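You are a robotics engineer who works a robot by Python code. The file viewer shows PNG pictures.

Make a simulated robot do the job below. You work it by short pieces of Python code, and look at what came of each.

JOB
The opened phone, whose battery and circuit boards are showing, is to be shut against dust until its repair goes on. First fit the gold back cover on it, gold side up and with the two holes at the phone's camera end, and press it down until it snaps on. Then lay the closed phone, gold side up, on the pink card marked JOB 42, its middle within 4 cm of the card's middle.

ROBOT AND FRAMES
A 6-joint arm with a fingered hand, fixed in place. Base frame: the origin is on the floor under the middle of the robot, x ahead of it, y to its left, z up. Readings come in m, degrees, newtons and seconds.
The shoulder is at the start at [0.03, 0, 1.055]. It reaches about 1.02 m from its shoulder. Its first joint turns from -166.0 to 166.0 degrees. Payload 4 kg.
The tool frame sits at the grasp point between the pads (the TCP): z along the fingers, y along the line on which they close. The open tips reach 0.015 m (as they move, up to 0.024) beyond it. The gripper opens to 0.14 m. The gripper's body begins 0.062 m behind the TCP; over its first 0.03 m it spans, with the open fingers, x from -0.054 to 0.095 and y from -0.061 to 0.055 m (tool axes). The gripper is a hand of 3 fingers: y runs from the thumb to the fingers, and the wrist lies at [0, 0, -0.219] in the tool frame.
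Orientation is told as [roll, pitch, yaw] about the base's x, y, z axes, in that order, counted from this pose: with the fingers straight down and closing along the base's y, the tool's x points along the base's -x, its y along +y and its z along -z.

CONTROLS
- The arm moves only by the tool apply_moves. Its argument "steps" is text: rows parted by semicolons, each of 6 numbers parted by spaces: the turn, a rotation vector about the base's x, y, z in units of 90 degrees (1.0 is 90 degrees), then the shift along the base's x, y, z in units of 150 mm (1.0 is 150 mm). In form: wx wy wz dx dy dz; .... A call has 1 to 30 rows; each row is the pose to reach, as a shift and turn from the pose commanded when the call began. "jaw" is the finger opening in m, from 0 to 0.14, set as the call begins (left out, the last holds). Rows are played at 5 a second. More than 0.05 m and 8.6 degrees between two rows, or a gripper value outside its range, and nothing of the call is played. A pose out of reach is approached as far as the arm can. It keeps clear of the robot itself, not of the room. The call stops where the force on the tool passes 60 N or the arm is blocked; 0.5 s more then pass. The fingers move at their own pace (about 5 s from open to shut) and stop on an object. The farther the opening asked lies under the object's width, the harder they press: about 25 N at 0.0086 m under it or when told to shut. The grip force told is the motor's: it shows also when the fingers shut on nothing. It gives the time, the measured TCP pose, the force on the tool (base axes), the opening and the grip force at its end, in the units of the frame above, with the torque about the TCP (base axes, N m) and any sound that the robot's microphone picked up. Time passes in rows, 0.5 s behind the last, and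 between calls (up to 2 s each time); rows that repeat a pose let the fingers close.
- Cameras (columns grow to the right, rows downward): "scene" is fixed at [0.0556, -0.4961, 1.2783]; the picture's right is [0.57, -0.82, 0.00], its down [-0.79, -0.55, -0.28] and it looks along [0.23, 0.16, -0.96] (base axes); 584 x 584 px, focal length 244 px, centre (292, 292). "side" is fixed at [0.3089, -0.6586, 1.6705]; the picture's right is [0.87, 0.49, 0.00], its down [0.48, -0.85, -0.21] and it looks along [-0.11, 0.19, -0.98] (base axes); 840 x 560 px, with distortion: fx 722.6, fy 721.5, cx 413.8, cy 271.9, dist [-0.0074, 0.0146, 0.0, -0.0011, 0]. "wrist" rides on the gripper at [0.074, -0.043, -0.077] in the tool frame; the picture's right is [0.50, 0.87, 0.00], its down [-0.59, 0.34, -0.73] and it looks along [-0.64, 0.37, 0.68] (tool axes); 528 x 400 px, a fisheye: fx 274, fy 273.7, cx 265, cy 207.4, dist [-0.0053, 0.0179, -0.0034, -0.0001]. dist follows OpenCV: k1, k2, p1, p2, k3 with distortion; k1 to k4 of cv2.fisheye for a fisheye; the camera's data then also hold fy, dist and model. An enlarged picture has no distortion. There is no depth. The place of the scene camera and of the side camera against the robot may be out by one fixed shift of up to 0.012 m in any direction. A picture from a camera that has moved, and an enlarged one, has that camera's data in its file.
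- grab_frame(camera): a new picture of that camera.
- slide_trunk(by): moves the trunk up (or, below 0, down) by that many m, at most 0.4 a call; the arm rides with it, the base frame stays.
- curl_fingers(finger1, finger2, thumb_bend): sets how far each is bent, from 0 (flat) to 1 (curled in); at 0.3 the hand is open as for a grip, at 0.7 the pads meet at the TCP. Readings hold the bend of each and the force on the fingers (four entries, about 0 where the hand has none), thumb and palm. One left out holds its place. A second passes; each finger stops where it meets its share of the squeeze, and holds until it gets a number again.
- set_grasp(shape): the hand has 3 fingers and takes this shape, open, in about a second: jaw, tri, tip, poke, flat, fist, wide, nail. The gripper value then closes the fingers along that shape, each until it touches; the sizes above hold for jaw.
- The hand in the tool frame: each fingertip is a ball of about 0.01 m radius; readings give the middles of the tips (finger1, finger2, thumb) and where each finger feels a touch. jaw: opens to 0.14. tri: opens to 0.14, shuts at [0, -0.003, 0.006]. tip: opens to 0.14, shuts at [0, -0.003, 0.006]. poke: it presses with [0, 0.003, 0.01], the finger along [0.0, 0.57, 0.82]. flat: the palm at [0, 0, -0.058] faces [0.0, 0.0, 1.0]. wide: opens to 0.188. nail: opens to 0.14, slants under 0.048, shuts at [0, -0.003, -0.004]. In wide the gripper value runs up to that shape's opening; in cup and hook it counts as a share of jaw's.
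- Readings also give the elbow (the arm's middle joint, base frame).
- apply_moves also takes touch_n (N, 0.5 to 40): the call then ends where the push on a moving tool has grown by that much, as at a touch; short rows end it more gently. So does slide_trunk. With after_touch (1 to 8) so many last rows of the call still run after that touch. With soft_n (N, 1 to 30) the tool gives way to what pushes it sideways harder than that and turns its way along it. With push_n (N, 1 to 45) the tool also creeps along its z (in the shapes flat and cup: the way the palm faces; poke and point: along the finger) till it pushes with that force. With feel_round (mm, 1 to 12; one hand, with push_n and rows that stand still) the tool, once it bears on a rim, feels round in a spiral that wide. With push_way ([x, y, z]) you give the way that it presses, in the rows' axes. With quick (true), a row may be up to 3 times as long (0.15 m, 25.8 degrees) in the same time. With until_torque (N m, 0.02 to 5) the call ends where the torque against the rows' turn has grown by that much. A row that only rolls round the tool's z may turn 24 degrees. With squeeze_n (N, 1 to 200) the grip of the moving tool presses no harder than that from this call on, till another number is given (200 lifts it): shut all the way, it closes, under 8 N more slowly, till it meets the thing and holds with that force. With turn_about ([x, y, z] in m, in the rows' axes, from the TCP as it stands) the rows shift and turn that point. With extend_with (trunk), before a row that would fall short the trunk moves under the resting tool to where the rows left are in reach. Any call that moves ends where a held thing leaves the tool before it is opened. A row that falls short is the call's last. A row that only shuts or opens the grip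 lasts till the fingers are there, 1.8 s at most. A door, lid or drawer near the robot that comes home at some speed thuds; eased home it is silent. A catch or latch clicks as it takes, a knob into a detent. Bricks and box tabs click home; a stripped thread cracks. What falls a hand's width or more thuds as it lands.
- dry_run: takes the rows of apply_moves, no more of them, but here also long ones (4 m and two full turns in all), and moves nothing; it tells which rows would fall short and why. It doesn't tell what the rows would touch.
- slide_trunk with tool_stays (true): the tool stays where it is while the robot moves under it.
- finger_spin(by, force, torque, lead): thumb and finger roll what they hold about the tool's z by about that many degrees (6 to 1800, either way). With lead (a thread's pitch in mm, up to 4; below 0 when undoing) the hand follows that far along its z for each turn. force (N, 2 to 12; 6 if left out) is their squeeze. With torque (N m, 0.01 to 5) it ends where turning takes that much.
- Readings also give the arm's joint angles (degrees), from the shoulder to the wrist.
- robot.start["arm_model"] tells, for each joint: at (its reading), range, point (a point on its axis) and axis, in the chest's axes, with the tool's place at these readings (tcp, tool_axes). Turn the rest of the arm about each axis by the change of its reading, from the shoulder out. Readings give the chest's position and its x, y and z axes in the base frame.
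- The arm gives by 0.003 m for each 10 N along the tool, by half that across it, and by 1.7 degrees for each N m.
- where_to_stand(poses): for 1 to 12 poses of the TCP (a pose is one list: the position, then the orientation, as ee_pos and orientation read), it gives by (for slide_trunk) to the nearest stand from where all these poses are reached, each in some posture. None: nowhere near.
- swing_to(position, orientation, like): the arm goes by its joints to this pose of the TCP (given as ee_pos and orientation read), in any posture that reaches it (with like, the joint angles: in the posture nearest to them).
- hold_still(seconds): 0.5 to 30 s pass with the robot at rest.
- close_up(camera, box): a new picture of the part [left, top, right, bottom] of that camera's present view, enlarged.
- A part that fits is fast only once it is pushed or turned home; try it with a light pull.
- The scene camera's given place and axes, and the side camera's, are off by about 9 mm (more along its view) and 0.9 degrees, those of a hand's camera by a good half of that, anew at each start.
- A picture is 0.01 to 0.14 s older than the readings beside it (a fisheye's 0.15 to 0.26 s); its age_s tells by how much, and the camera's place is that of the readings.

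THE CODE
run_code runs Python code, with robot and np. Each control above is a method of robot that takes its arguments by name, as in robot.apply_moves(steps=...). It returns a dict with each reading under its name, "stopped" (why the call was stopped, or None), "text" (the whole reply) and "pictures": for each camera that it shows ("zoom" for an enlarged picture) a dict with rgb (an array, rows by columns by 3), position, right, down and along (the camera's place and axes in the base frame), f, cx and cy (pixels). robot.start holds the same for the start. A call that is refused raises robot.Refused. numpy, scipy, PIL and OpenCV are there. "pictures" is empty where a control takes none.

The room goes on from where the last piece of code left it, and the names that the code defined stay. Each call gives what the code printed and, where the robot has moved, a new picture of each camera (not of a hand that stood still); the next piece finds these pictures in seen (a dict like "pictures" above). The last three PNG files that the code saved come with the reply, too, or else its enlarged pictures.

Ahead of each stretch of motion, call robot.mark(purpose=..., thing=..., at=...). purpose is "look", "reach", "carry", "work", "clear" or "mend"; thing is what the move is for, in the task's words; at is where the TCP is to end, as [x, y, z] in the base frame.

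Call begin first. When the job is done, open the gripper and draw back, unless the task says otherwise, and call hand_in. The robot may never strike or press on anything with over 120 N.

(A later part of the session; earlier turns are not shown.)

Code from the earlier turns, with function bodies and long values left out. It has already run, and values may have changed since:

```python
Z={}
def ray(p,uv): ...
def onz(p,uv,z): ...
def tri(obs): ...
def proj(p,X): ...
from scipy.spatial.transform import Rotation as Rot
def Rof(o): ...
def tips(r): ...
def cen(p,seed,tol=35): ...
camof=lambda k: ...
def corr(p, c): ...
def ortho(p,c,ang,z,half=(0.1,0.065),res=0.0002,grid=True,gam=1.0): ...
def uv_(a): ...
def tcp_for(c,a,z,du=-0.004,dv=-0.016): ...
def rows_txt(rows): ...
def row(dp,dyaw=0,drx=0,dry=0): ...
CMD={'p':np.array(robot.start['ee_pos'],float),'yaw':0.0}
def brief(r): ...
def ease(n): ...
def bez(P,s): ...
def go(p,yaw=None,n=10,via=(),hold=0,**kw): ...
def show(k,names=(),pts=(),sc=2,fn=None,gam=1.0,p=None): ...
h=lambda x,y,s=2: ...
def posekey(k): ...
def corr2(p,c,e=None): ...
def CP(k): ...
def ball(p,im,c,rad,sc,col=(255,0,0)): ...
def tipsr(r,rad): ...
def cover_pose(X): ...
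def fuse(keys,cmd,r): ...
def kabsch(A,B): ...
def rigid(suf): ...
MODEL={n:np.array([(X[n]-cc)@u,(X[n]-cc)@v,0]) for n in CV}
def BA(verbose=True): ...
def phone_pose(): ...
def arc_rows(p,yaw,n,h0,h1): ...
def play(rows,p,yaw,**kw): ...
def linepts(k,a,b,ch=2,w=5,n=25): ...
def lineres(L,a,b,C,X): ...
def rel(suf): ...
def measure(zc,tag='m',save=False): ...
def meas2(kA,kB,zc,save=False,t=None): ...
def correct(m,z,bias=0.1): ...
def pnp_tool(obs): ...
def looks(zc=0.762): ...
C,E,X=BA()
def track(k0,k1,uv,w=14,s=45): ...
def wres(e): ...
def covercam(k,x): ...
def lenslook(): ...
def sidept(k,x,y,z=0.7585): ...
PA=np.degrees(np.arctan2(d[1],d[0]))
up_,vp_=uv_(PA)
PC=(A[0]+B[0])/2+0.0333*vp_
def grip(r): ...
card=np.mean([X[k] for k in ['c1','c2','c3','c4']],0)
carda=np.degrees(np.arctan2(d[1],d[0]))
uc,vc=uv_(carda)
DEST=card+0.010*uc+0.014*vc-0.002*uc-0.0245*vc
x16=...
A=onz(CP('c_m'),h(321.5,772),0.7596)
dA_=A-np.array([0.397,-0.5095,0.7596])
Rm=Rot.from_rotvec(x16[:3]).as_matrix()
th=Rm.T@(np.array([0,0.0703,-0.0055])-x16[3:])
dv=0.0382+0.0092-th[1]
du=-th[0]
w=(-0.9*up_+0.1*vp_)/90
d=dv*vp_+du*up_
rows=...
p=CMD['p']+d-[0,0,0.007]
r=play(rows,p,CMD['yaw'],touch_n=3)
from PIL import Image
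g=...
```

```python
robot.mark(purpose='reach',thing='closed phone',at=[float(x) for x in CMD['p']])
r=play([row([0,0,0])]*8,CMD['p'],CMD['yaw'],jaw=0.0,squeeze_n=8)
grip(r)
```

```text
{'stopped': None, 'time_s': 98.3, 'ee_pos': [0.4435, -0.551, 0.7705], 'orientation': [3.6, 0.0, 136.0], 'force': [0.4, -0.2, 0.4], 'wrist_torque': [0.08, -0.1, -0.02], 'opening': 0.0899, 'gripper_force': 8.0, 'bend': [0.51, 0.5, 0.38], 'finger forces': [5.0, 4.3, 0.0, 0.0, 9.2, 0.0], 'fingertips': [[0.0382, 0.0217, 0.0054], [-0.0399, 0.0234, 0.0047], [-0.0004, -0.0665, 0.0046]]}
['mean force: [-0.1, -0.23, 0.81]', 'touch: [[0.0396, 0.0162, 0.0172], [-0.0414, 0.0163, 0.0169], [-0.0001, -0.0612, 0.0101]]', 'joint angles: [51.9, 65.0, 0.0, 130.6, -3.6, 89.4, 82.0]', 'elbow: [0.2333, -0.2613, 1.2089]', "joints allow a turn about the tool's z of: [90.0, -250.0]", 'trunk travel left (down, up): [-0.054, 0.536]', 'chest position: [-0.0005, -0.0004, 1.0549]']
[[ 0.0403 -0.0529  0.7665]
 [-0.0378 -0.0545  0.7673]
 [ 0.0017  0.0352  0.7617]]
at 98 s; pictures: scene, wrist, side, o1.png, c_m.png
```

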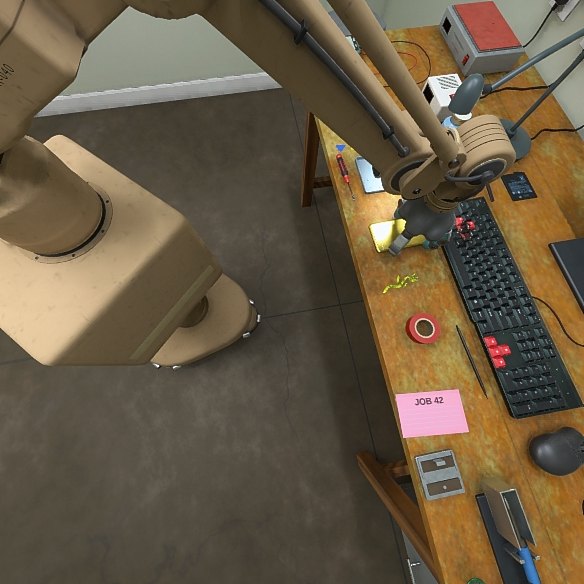

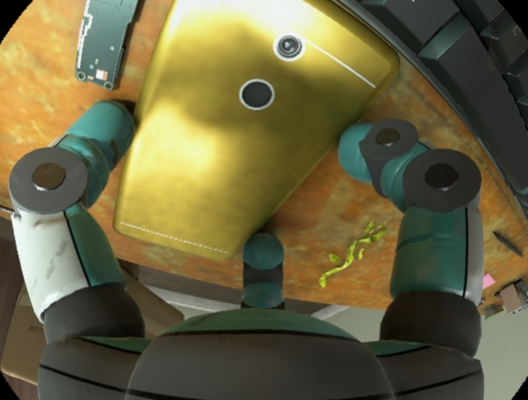

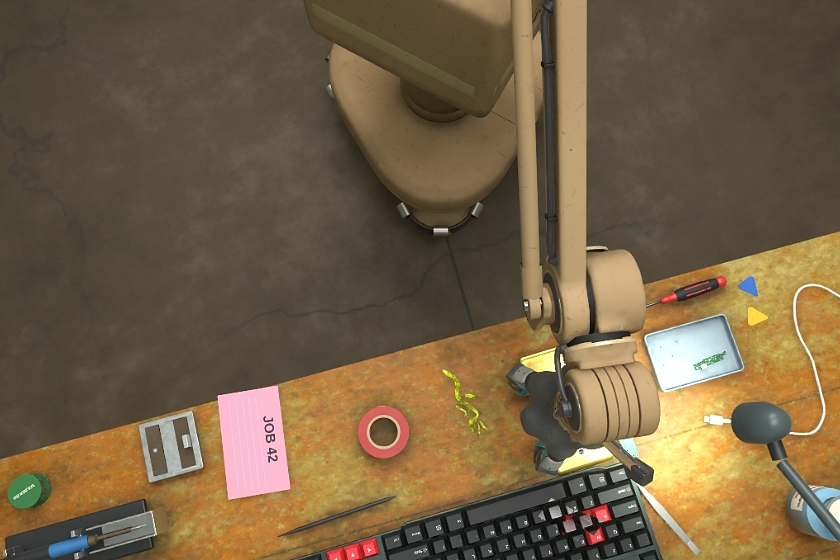

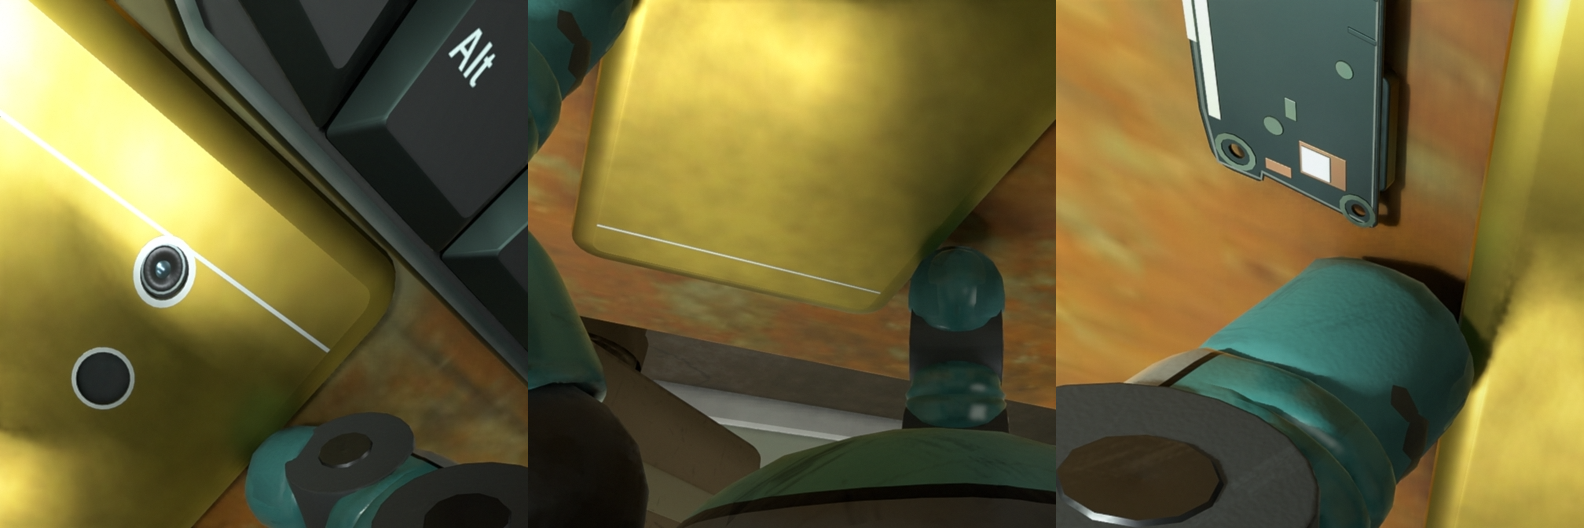

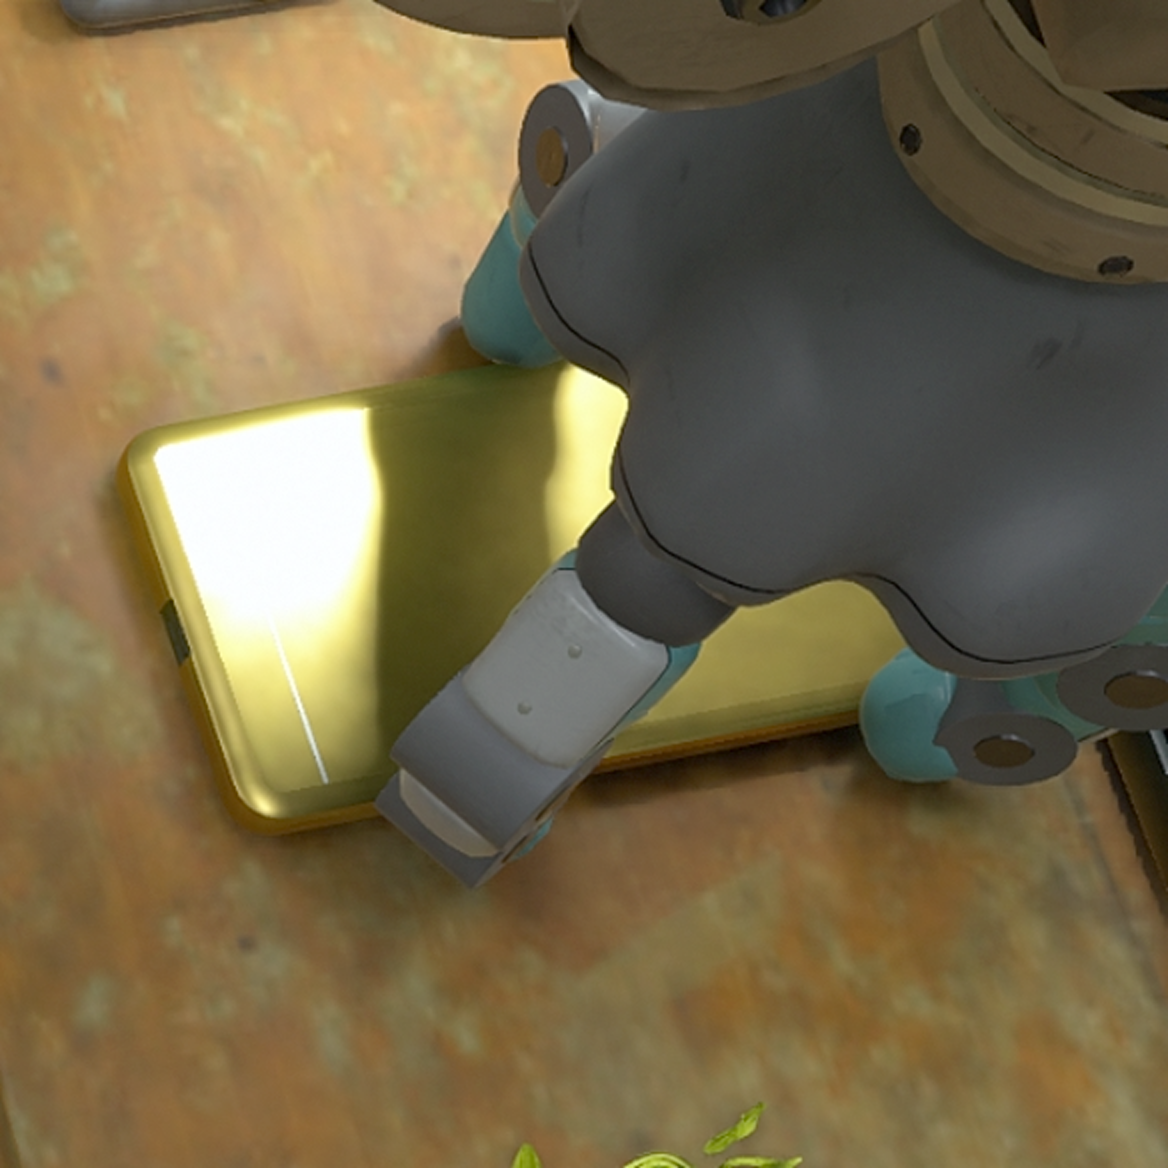

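```python
for k in ('w_a7','w_b7','w_th','c_m'): Z[k+'_ref']=Z[k]
pl=CMD['p']+np.array([0,0,0.005])-0.001*up_
robot.mark(purpose='carry',thing='closed phone',at=[float(x) for x in DEST])
r=go(pl,n=8,hold=3,squeeze_n=12)
grip(r)
```

```text
{'stopped': 'stopped in row 9: the held thing left the tool; the commanded pose is now the measured one', 'time_s': 100.3, 'ee_pos': [0.4428, -0.5471, 0.7749], 'orientation': [3.6, 0.0, 136.1], 'force': [1.1, 0.5, 1.6], 'wrist_torque': [0.09, -0.08, -0.01], 'opening': 0.0635, 'gripper_force': 11.8, 'bend': [0.7, 0.68, 0.47], 'finger forces': [0.0, 0.1, 0.0, 0.0, 3.6, 0.0], 'fingertips': [[0.0206, 0.0117, 0.0008], [-0.0237, 0.0138, 0.0009], [-0.001, -0.048, 0.0045]]}
['touch: [-, -, [-0.0004, -0.0483, 0.0152]]', 'joint angles: [51.9, 64.3, 0.0, 130.5, -3.5, 89.4, 82.1]', 'elbow: [0.2306, -0.2577, 1.2141]', "joints allow a turn about the tool's z of: [90.0, -250.0]", 'trunk travel left (down, up): [-0.054, 0.536]', 'chest position: [-0.0004, -0.0003, 1.0549]', 'stopped in row 9: the held thing left the tool; the commanded pose is now the measured one']
[[ 0.0195 -0.0402  0.7748]
 [-0.0248 -0.0424  0.7749]
 [-0.0022  0.0191  0.7674]]
at 101 s; pictures: scene, wrist, side, o1.png, c_m.png
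```

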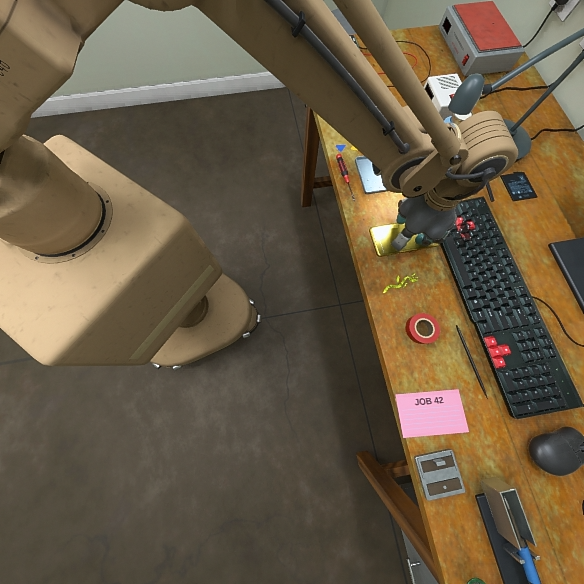

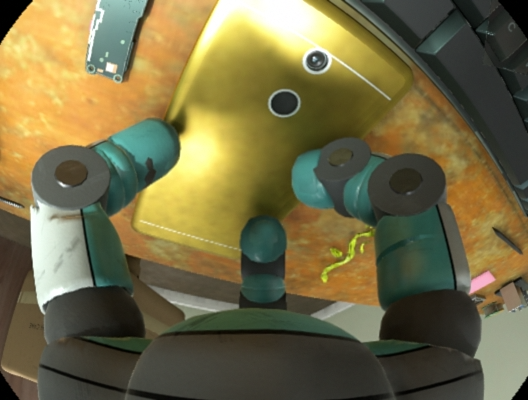

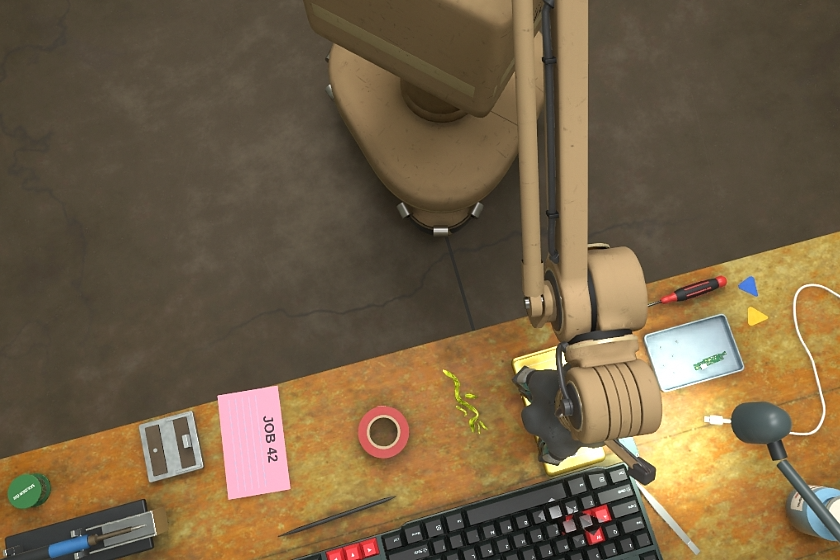

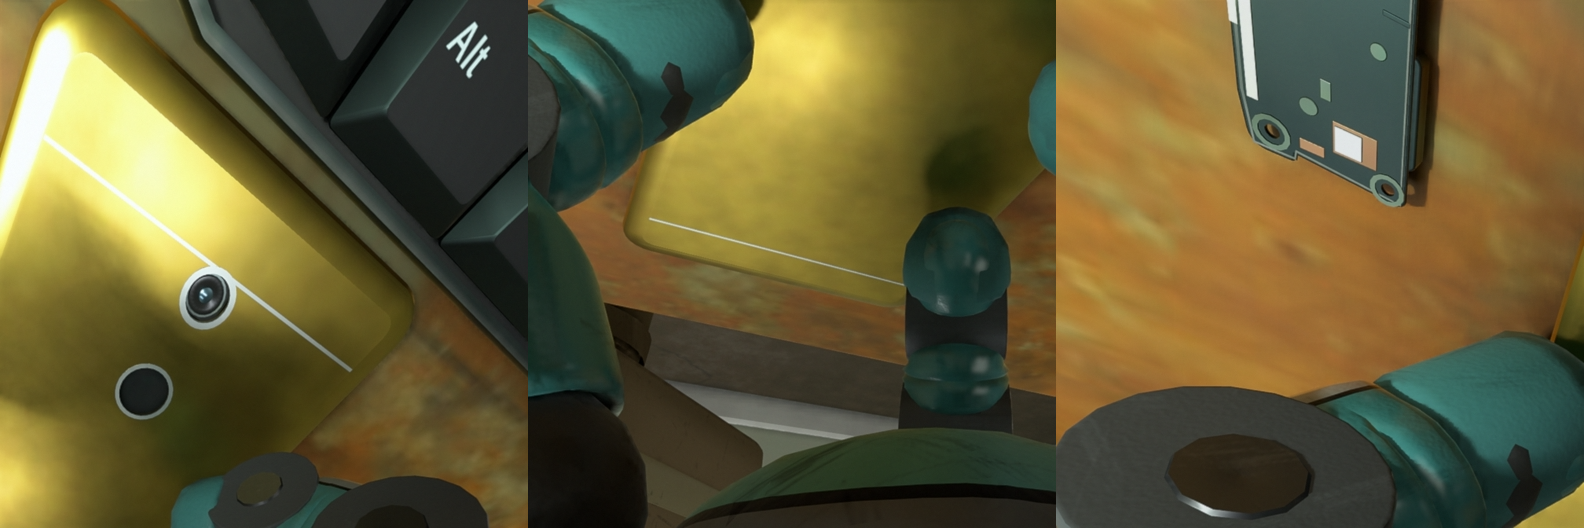

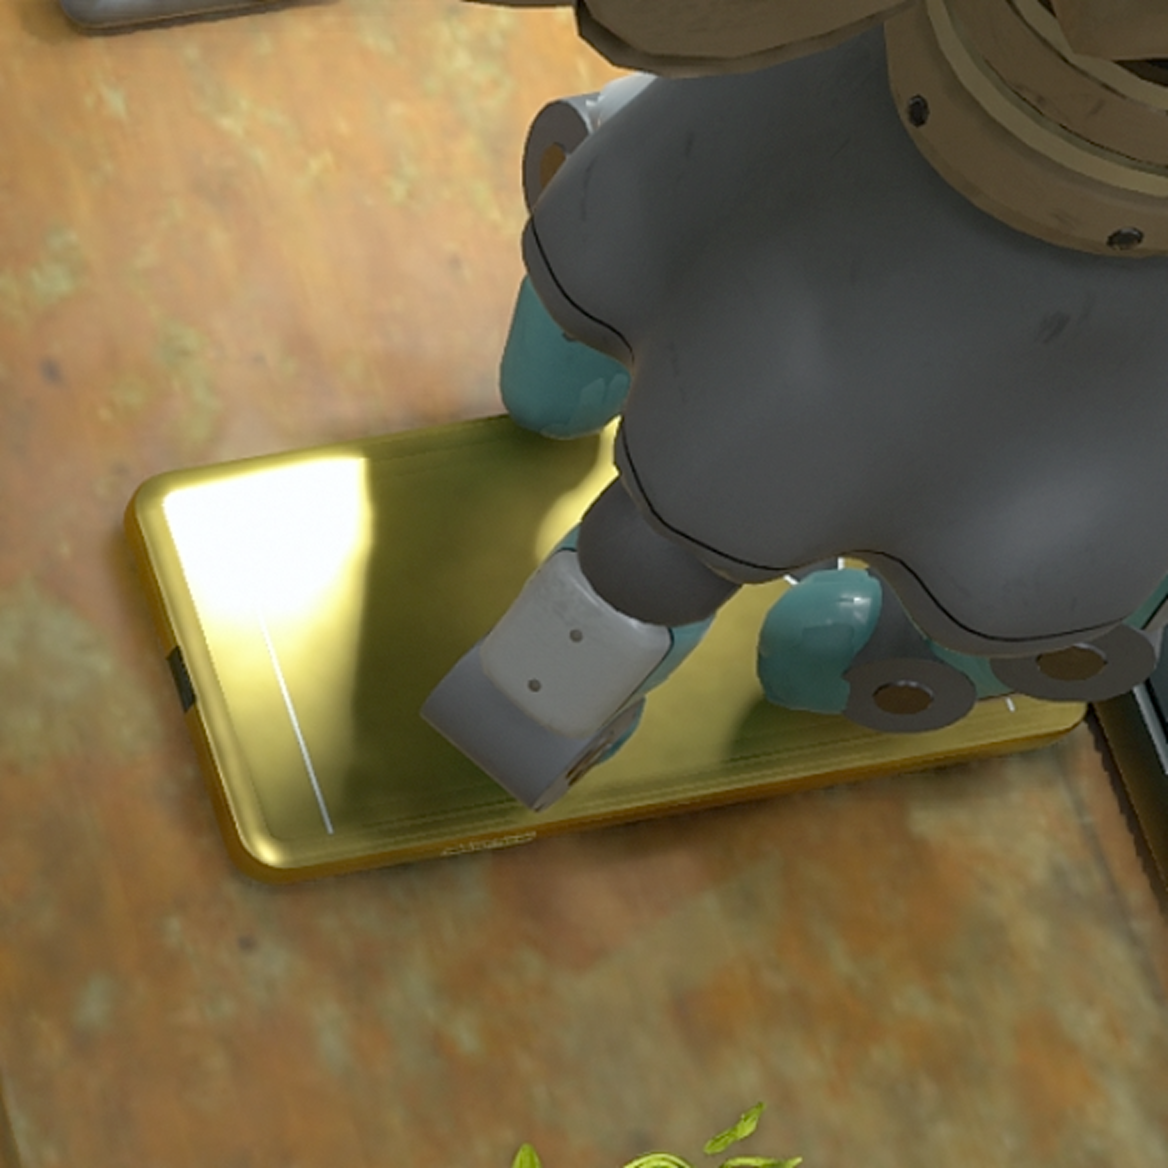

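```python
import json
am=robot.start['arm_model']
print(json.dumps(am,default=lambda o:np.array(o).tolist()))
print(MODEL)
print(list(Z.keys()))
```

```text
{"at": [66.83, -5.24, 0.0, 132.71, -0.01, 89.99, -156.84], "range": [[-164.0, 164.0], [-52.0, 84.0], [0.0, 0.0], [28.0, 167.0], [-164.0, 164.0], [-115.0, 115.0], [-172.0, 172.0]], "point": [[0.0299, 0.0, -0.1654], [0.0299, 0.0, 0.0002], [0.026, 0.0092, 0.109], [0.0168, 0.0306, 0.3627], [0.114, -0.1964, 0.1348], [0.1533, -0.2883, 0.1348], [0.1533, -0.2884, 0.0698]], "axis": [[0.0001, 0.0, -1.0], [0.0, 0.0, 0.0], [0.0, 0.0, 0.0], [0.0, 0.0, 0.0], [0.3935, -0.9193, 0.0], [0.9193, 0.3935, -0.0001], [0.0, -0.0001, -1.0]], "slides": [false, false, false, false, false, false, false], "tcp": [0.1533, -0.2884, -0.0842], "tool_axes": [[-1.0, -0.0001, 0.0], [-0.0002, 1.0, -0.0001], [0.0, -0.0001, -1.0]]}
{'hole': array([0.0357, 0.0005, 0.    ]), 'camhole': array([0.0556, 0.0002, 0.    ]), 'l1a': array([0.0601, 0.0332, 0.    ]), 'l1b': array([ 0.06  , -0.0332,  0.    ]), 'l2a': array([-0.06  ,  0.0334,  0.    ]), 'l2b': array([-0.0601, -0.0334,  0.    ])}
['s_ph', 's_cv', 'c_ph', 'c_cv', 's_cd', 'c_cd', 's_h', 'c_h', 'w_0', 'w_1', 'c_kb', 's_all', 'w_2', 'c_2', 's_2', 'side0', 'scene0', 'wrist0', 's_fl', 'c_fl', 'w_fl', 's_ph2', 's_ph3', 'c_ph2', 's_ph4', 'wrist1', 'scene1', 'side1', 'w_a', 'w_b', 'c_t1', 'w_t', 'w_f1', 'w_f2', 'wrist2', 'w_a2', 'w_b2', 'c_t2', 'wrist3', 's_h2', 's_h3', 'c_h3', 'w_a3', 'w_b3', 'w_c3', 'w_d3', 'w_e3', 'wrist4', 's_h2_4', 's_h3_4', 'c_h3_4', 'w_a4', 'w_b4', 'w_c4', 'w_d4', 'w_e4', 's_Am', 's_Bm', 'w_bm', 'w_fm', 'c_m', 'w_a5', 'w_b5', 'w_a6', 'w_b6', 'w_a7', 'w_b7', 'w_c7', 'w_d7', 'c_m7', 's_B7', 's_A7', 'w_a8', 'w_b8', 'c_e', 'c_e2', 'w_c9', 'w_d9', 'w_h9', 'w_a9', 'c_m9', 'w_h10', 's_l', 'w_c13',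 'w_c14', 'w_th', 'w_fg', 'w_a7_ref', 'w_b7_ref', 'w_th_ref', 'c_m_ref']
at 101 s; pictures: none, as the robot has not moved
```

```python
Z['side9']=robot.grab_frame(camera='side')['pictures']['side']
Z['scene9']=robot.grab_frame(camera='scene')['pictures']['scene']
Z['s_e1']=robot.close_up(camera='side',box=[440,290,680,490])['pictures']['zoom']
Z['s_e2']=robot.close_up(camera='side',box=[120,340,360,540])['pictures']['zoom']
Z['c_e3']=robot.close_up(camera='scene',box=[320,160,470,310])['pictures']['zoom']
Z['c_e4']=robot.close_up(camera='scene',box=[330,340,510,520])['pictures']['zoom']
a=ortho(CP('s_e1'),PC,PA,0.7515,half=(0.14,0.14),res=0.0004)
b=ortho(CP('c_e3'),PC,PA,0.7515,half=(0.14,0.14),res=0.0004)
Image.fromarray(np.hstack([a,b])).save('o1.png')
a=ortho(CP('s_e2'),card,PA,0.7515,half=(0.14,0.14),res=0.0004)
b=ortho(CP('c_e4'),card,PA,0.7515,half=(0.14,0.14),res=0.0004)
Image.fromarray(np.hstack([a,b])).save('o2.png')
show('c_e4',gam=0.6,fn='o3.png')
PH=PC-0.0185*vp_ if len(PC)==3 else None
print(PC,up_,vp_)
for uu in (-0.105,-0.13,-0.16):
  for yw in (46,60,75):
    p=np.array([*(PC[:2]+uu*up_[:2]-0.0185*vp_[:2]),0.7545])
    try:
        w=robot.where_to_stand(poses=[[*map(float,p),-90,0,yw]]);print(uu,yw,w['text'])
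    except Exception as e: print(e)
```

```text
[ 0.4634 -0.5273  0.7596] [ 0.7196 -0.6943  0.    ] [0.6943 0.7196 0.    ]
-0.105 46 by: None
-0.105 60 by: None
-0.105 75 by: None
-0.13 46 by: None
-0.13 60 by: None
-0.13 75 by: None
-0.16 46 by: None
-0.16 60 by: None
-0.16 75 by: None
at 106 s; pictures: scene, wrist, side, o1.png, o2.png, o3.png
```

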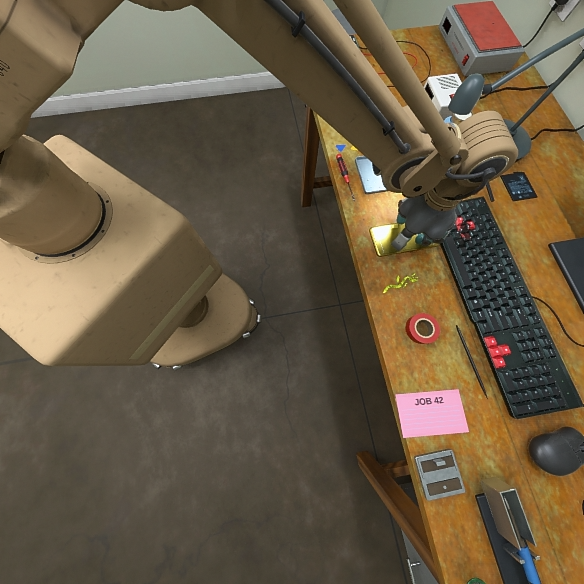

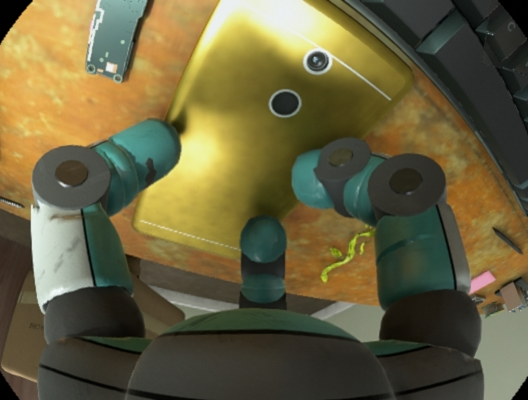

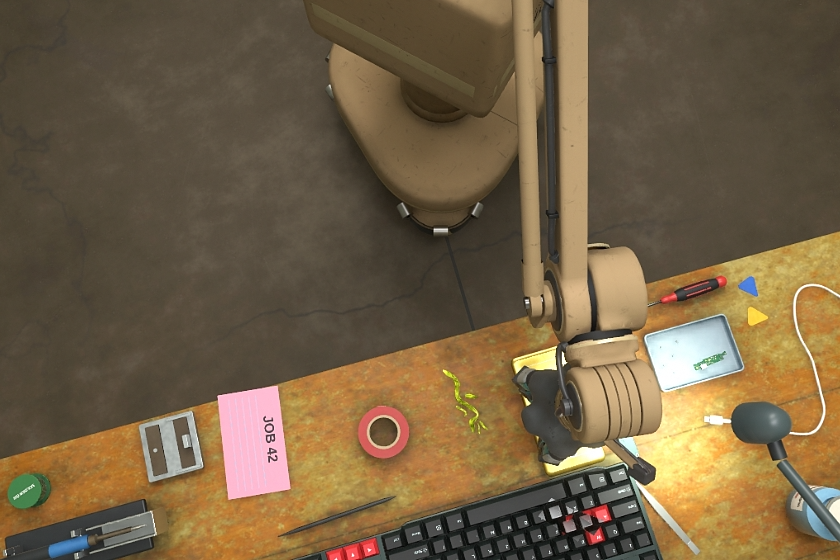

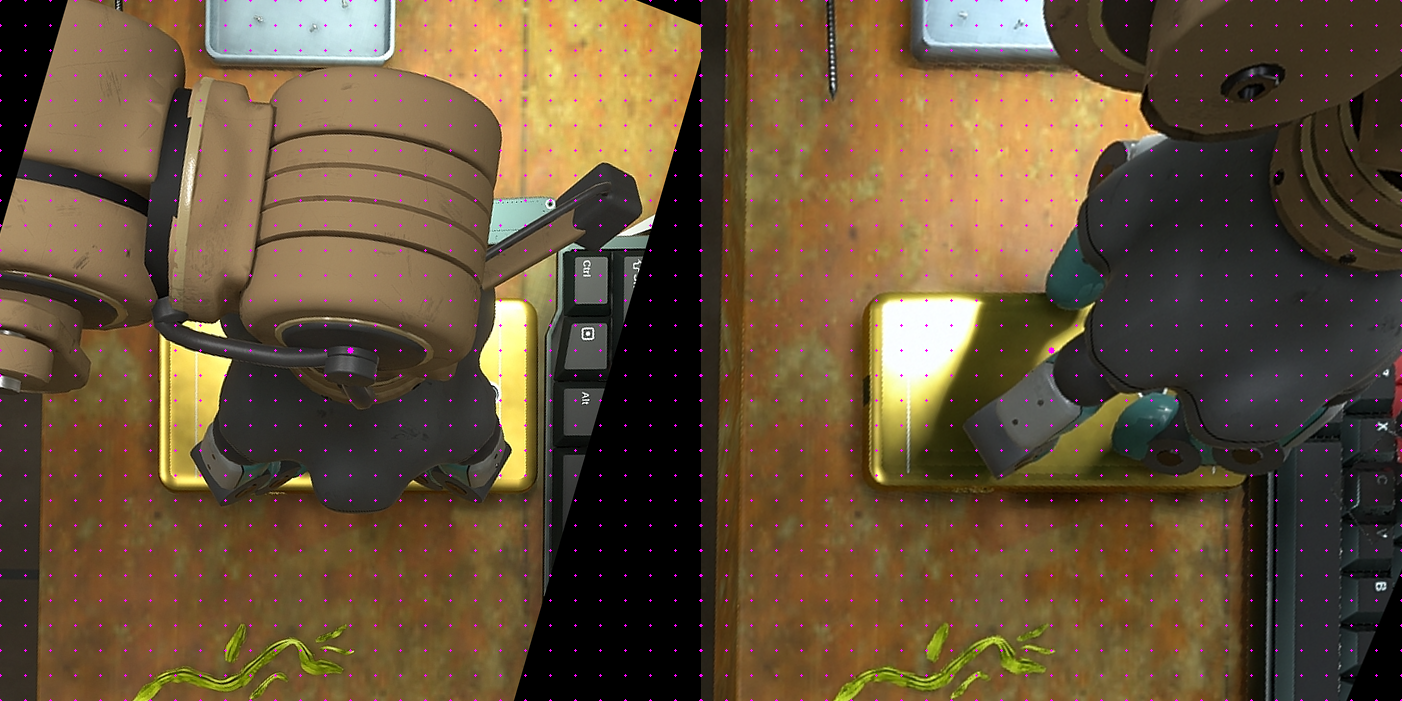

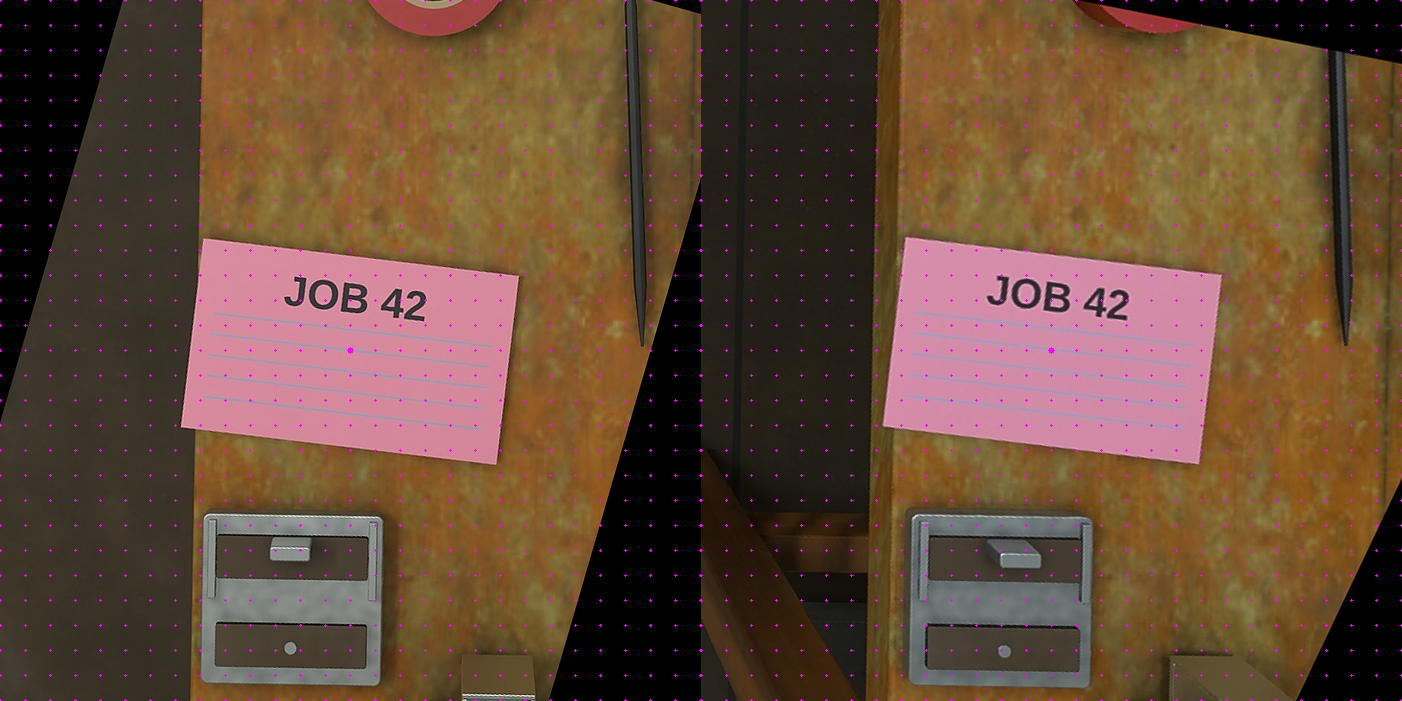

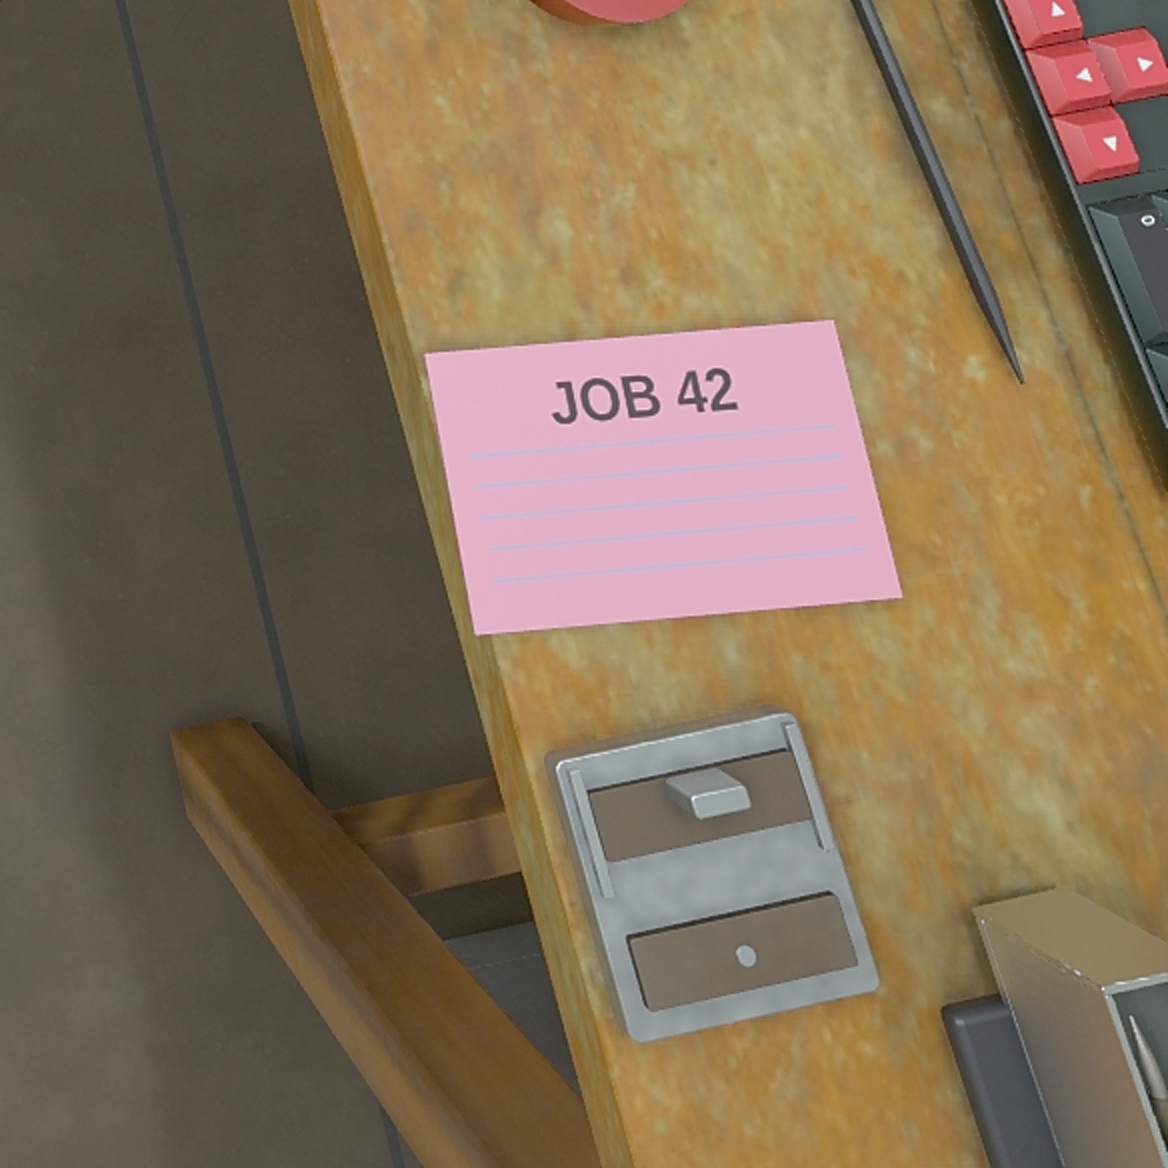

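```python
def P_(uu,vv,z): return np.array([*(PC[:2]+uu*up_[:2]+vv*vp_[:2]),z])
p=P_(-0.14,-0.0185,0.7545)
for tilt in (90,80,70,60,45,30):
    out=[]
    for az in (-130,-110,-90,-70,-44,-20,0,20,40):
        w=robot.where_to_stand(poses=[[*map(float,p),-tilt,0,az+90]])
        out.append(w['by'])
    print(tilt,out)
```

```text
90 [None, None, None, None, None, None, None, None, None]
80 [0.0, None, None, None, None, None, None, None, 0.0]
70 [0.0, None, None, None, None, None, None, 0.0, 0.0]
60 [0.0, None, None, None, None, None, None, 0.0, 0.0]
45 [0.0, None, None, None, None, None, None, 0.0, 0.0]
30 [0.0, 0.0, None, None, None, None, 0.0, 0.0, 0.0]
at 110 s; pictures: scene, wrist, side
```

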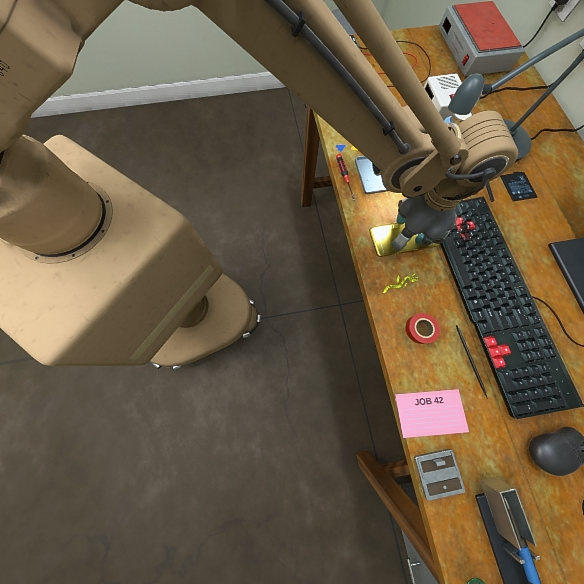

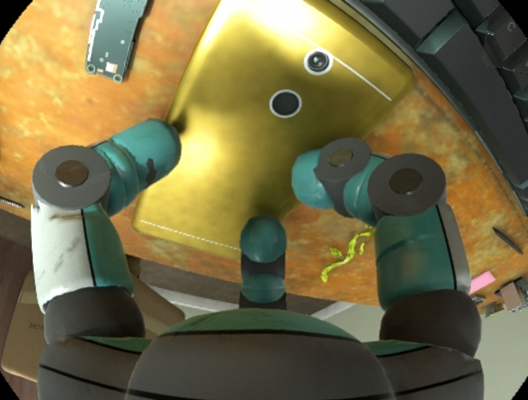

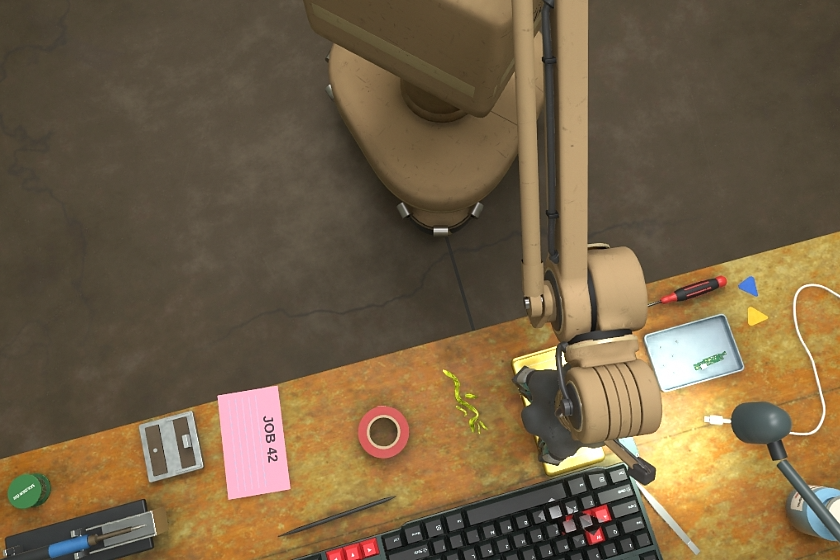

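```python
CMD['yaw']=136.1-360
pg=P_(0.001,-0.0386,0.7700)
robot.mark(purpose='mend',thing='closed phone',at=[float(x) for x in pg])
p0=CMD['p'].copy()
r=go(P_(0.001,-0.0386,0.7800),n=12,via=[p0+[0,0,0.010],p0+[0,0,0.008]],jaw=0.120,squeeze_n=8)
grip(r)
```

```text
{'stopped': None, 'time_s': 113.9, 'ee_pos': [0.4368, -0.5565, 0.7803], 'orientation': [3.6, 0.0, 136.1], 'force': [0.4, 0.3, 0.3], 'wrist_torque': [-0.01, 0.0, -0.02], 'opening': 0.1195, 'gripper_force': 0.1, 'bend': [0.36, 0.36, 0.36], 'finger forces': [0.0, 0.1, 0.0, 0.1, 0.0, 0.1], 'fingertips': [[0.061, 0.0347, 0.0054], [-0.0604, 0.035, 0.0056], [-0.0006, -0.0697, 0.0063]]}
['joint angles: [52.7, 64.2, 0.0, 129.4, -3.5, 89.3, 81.3]', 'elbow: [0.2295, -0.2623, 1.2117]', "joints allow a turn about the tool's z of: [90.0, -250.0]", 'trunk travel left (down, up): [-0.054, 0.536]', 'chest position: [-0.0004, -0.0006, 1.0549]']
[[ 0.0622 -0.0743  0.7771]
 [-0.0592 -0.0748  0.7769]
 [ 0.0004  0.0297  0.7696]]
at 114 s; pictures: scene, wrist, side, o1.png, c_m.png
```

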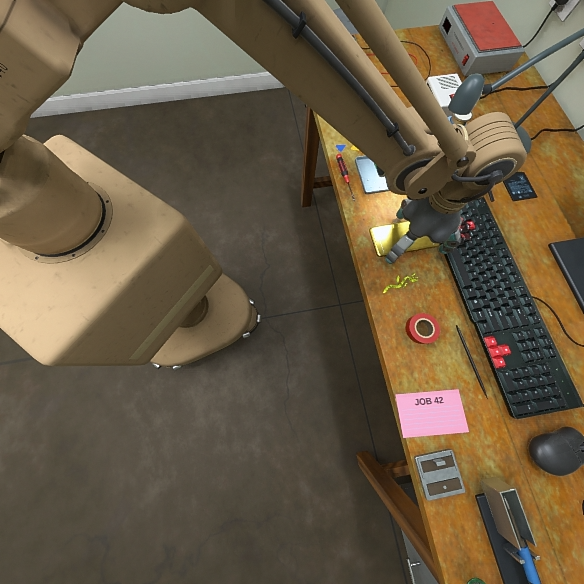

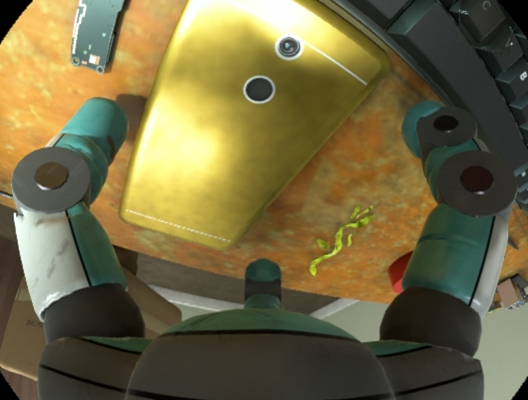

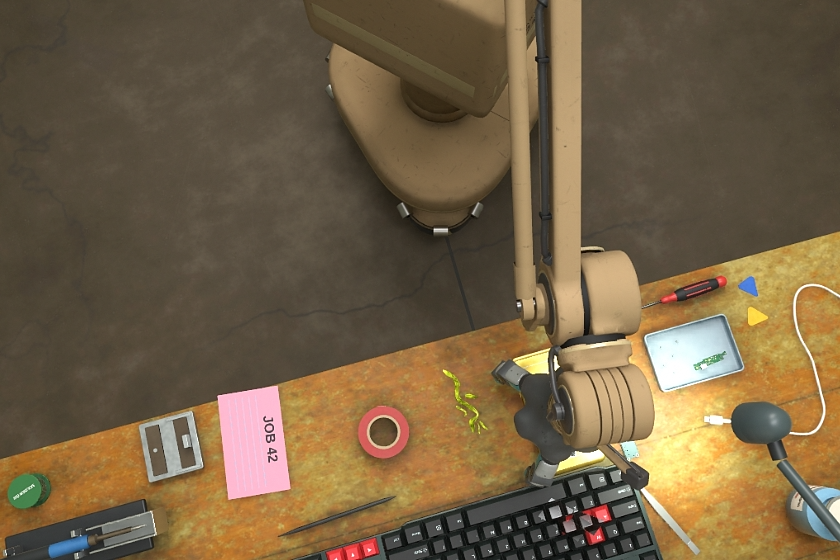

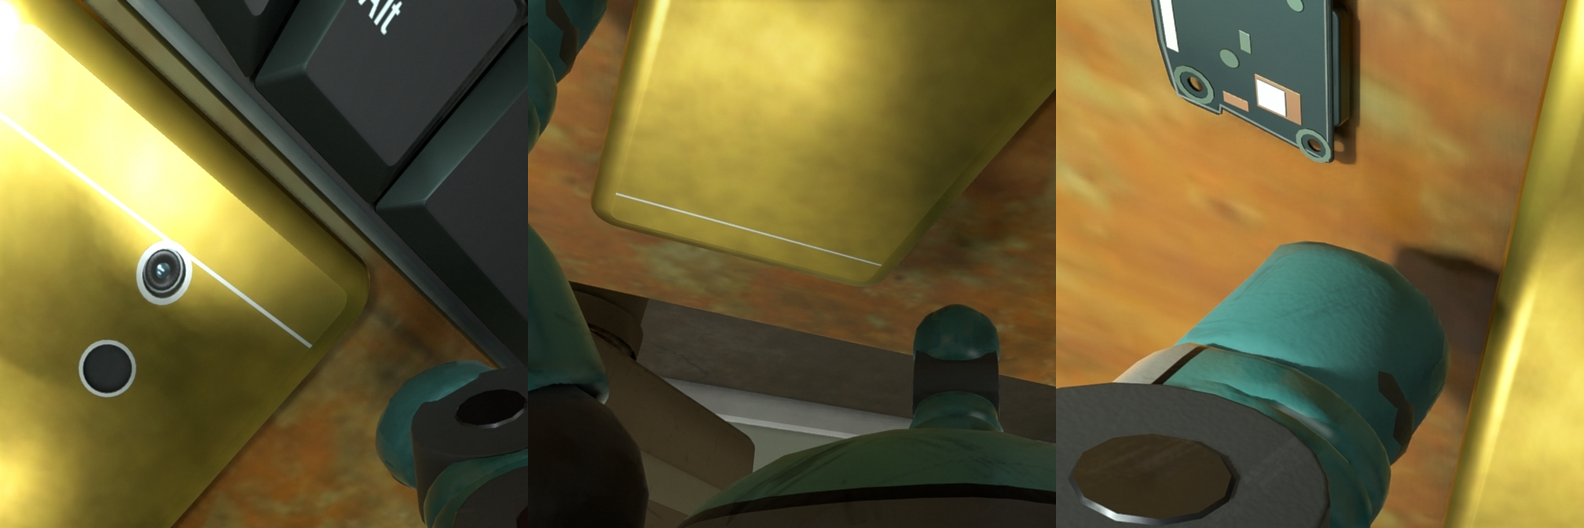

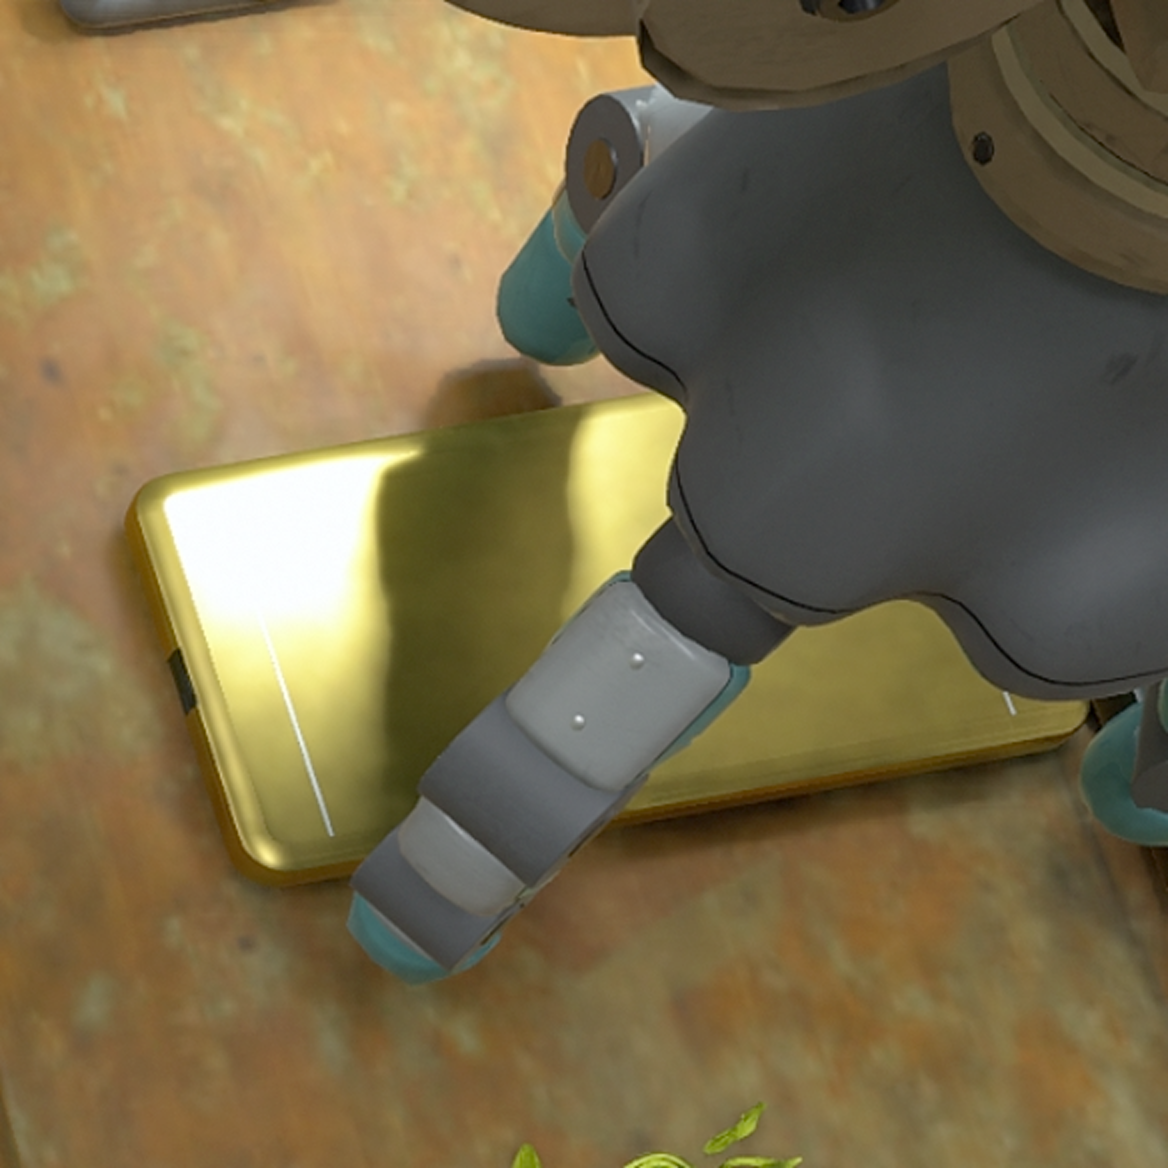

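```python
pg=P_(0.001,-0.0381,0.7707)
r=go(pg,n=5)
r=play([row([0,0,0])]*10,CMD['p'],CMD['yaw'],jaw=0.05,squeeze_n=7)
grip(r)
```

```text
{'stopped': None, 'time_s': 115.2, 'ee_pos': [0.4371, -0.5559, 0.7705], 'orientation': [3.6, 0.0, 136.1], 'force': [0.3, 0.2, 0.1], 'wrist_torque': [-0.01, -0.02, 0.03], 'opening': 0.1195, 'gripper_force': 0.0, 'bend': [0.36, 0.36, 0.36], 'finger forces': [0.0, 0.0, 0.0, 0.0, 0.0, 0.1], 'fingertips': [[0.061, 0.0347, 0.0054], [-0.0604, 0.035, 0.0056], [-0.0006, -0.0697, 0.0063]]}
['joint angles: [52.7, 65.3, 0.0, 130.2, -3.5, 89.3, 81.3]', 'elbow: [0.2283, -0.2624, 1.2088]', "joints allow a turn about the tool's z of: [90.0, -250.0]", 'trunk travel left (down, up): [-0.054, 0.536]', 'chest position: [-0.0004, -0.0006, 1.0549]']
{'stopped': None, 'time_s': 118.9, 'ee_pos': [0.437, -0.556, 0.771], 'orientation': [3.6, 0.3, 136.0], 'force': [-0.8, -0.5, 1.3], 'wrist_torque': [0.04, -0.09, -0.03], 'opening': 0.0909, 'gripper_force': 7.0, 'bend': [0.51, 0.52, 0.37], 'finger forces': [5.0, 3.8, 0.1, 0.0, 7.4, 0.0], 'fingertips': [[0.038, 0.0223, 0.0052], [-0.0377, 0.0211, 0.0049], [-0.0001, -0.0684, 0.0061]]}
['mean force: [-0.33, -0.35, 0.72]', 'touch: [[0.0388, 0.0151, 0.0163], [-0.0379, 0.015, 0.0173], [-0.0005, -0.0624, 0.0113]]', 'joint angles: [52.7, 65.2, 0.0, 130.2, -3.3, 89.3, 81.3]', 'elbow: [0.2315, -0.2628, 1.2067]', "joints allow a turn about the tool's z of: [90.0, -250.0]", 'trunk travel left (down, up): [-0.054, 0.536]', 'chest position: [-0.0006, -0.0005, 1.0549]']
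[[ 0.0389 -0.0616  0.7674]
 [-0.0368 -0.0603  0.7672]
 [ 0.0009  0.0289  0.7606]]
at 119 s; pictures: scene, wrist, side, o1.png, c_m.png
```

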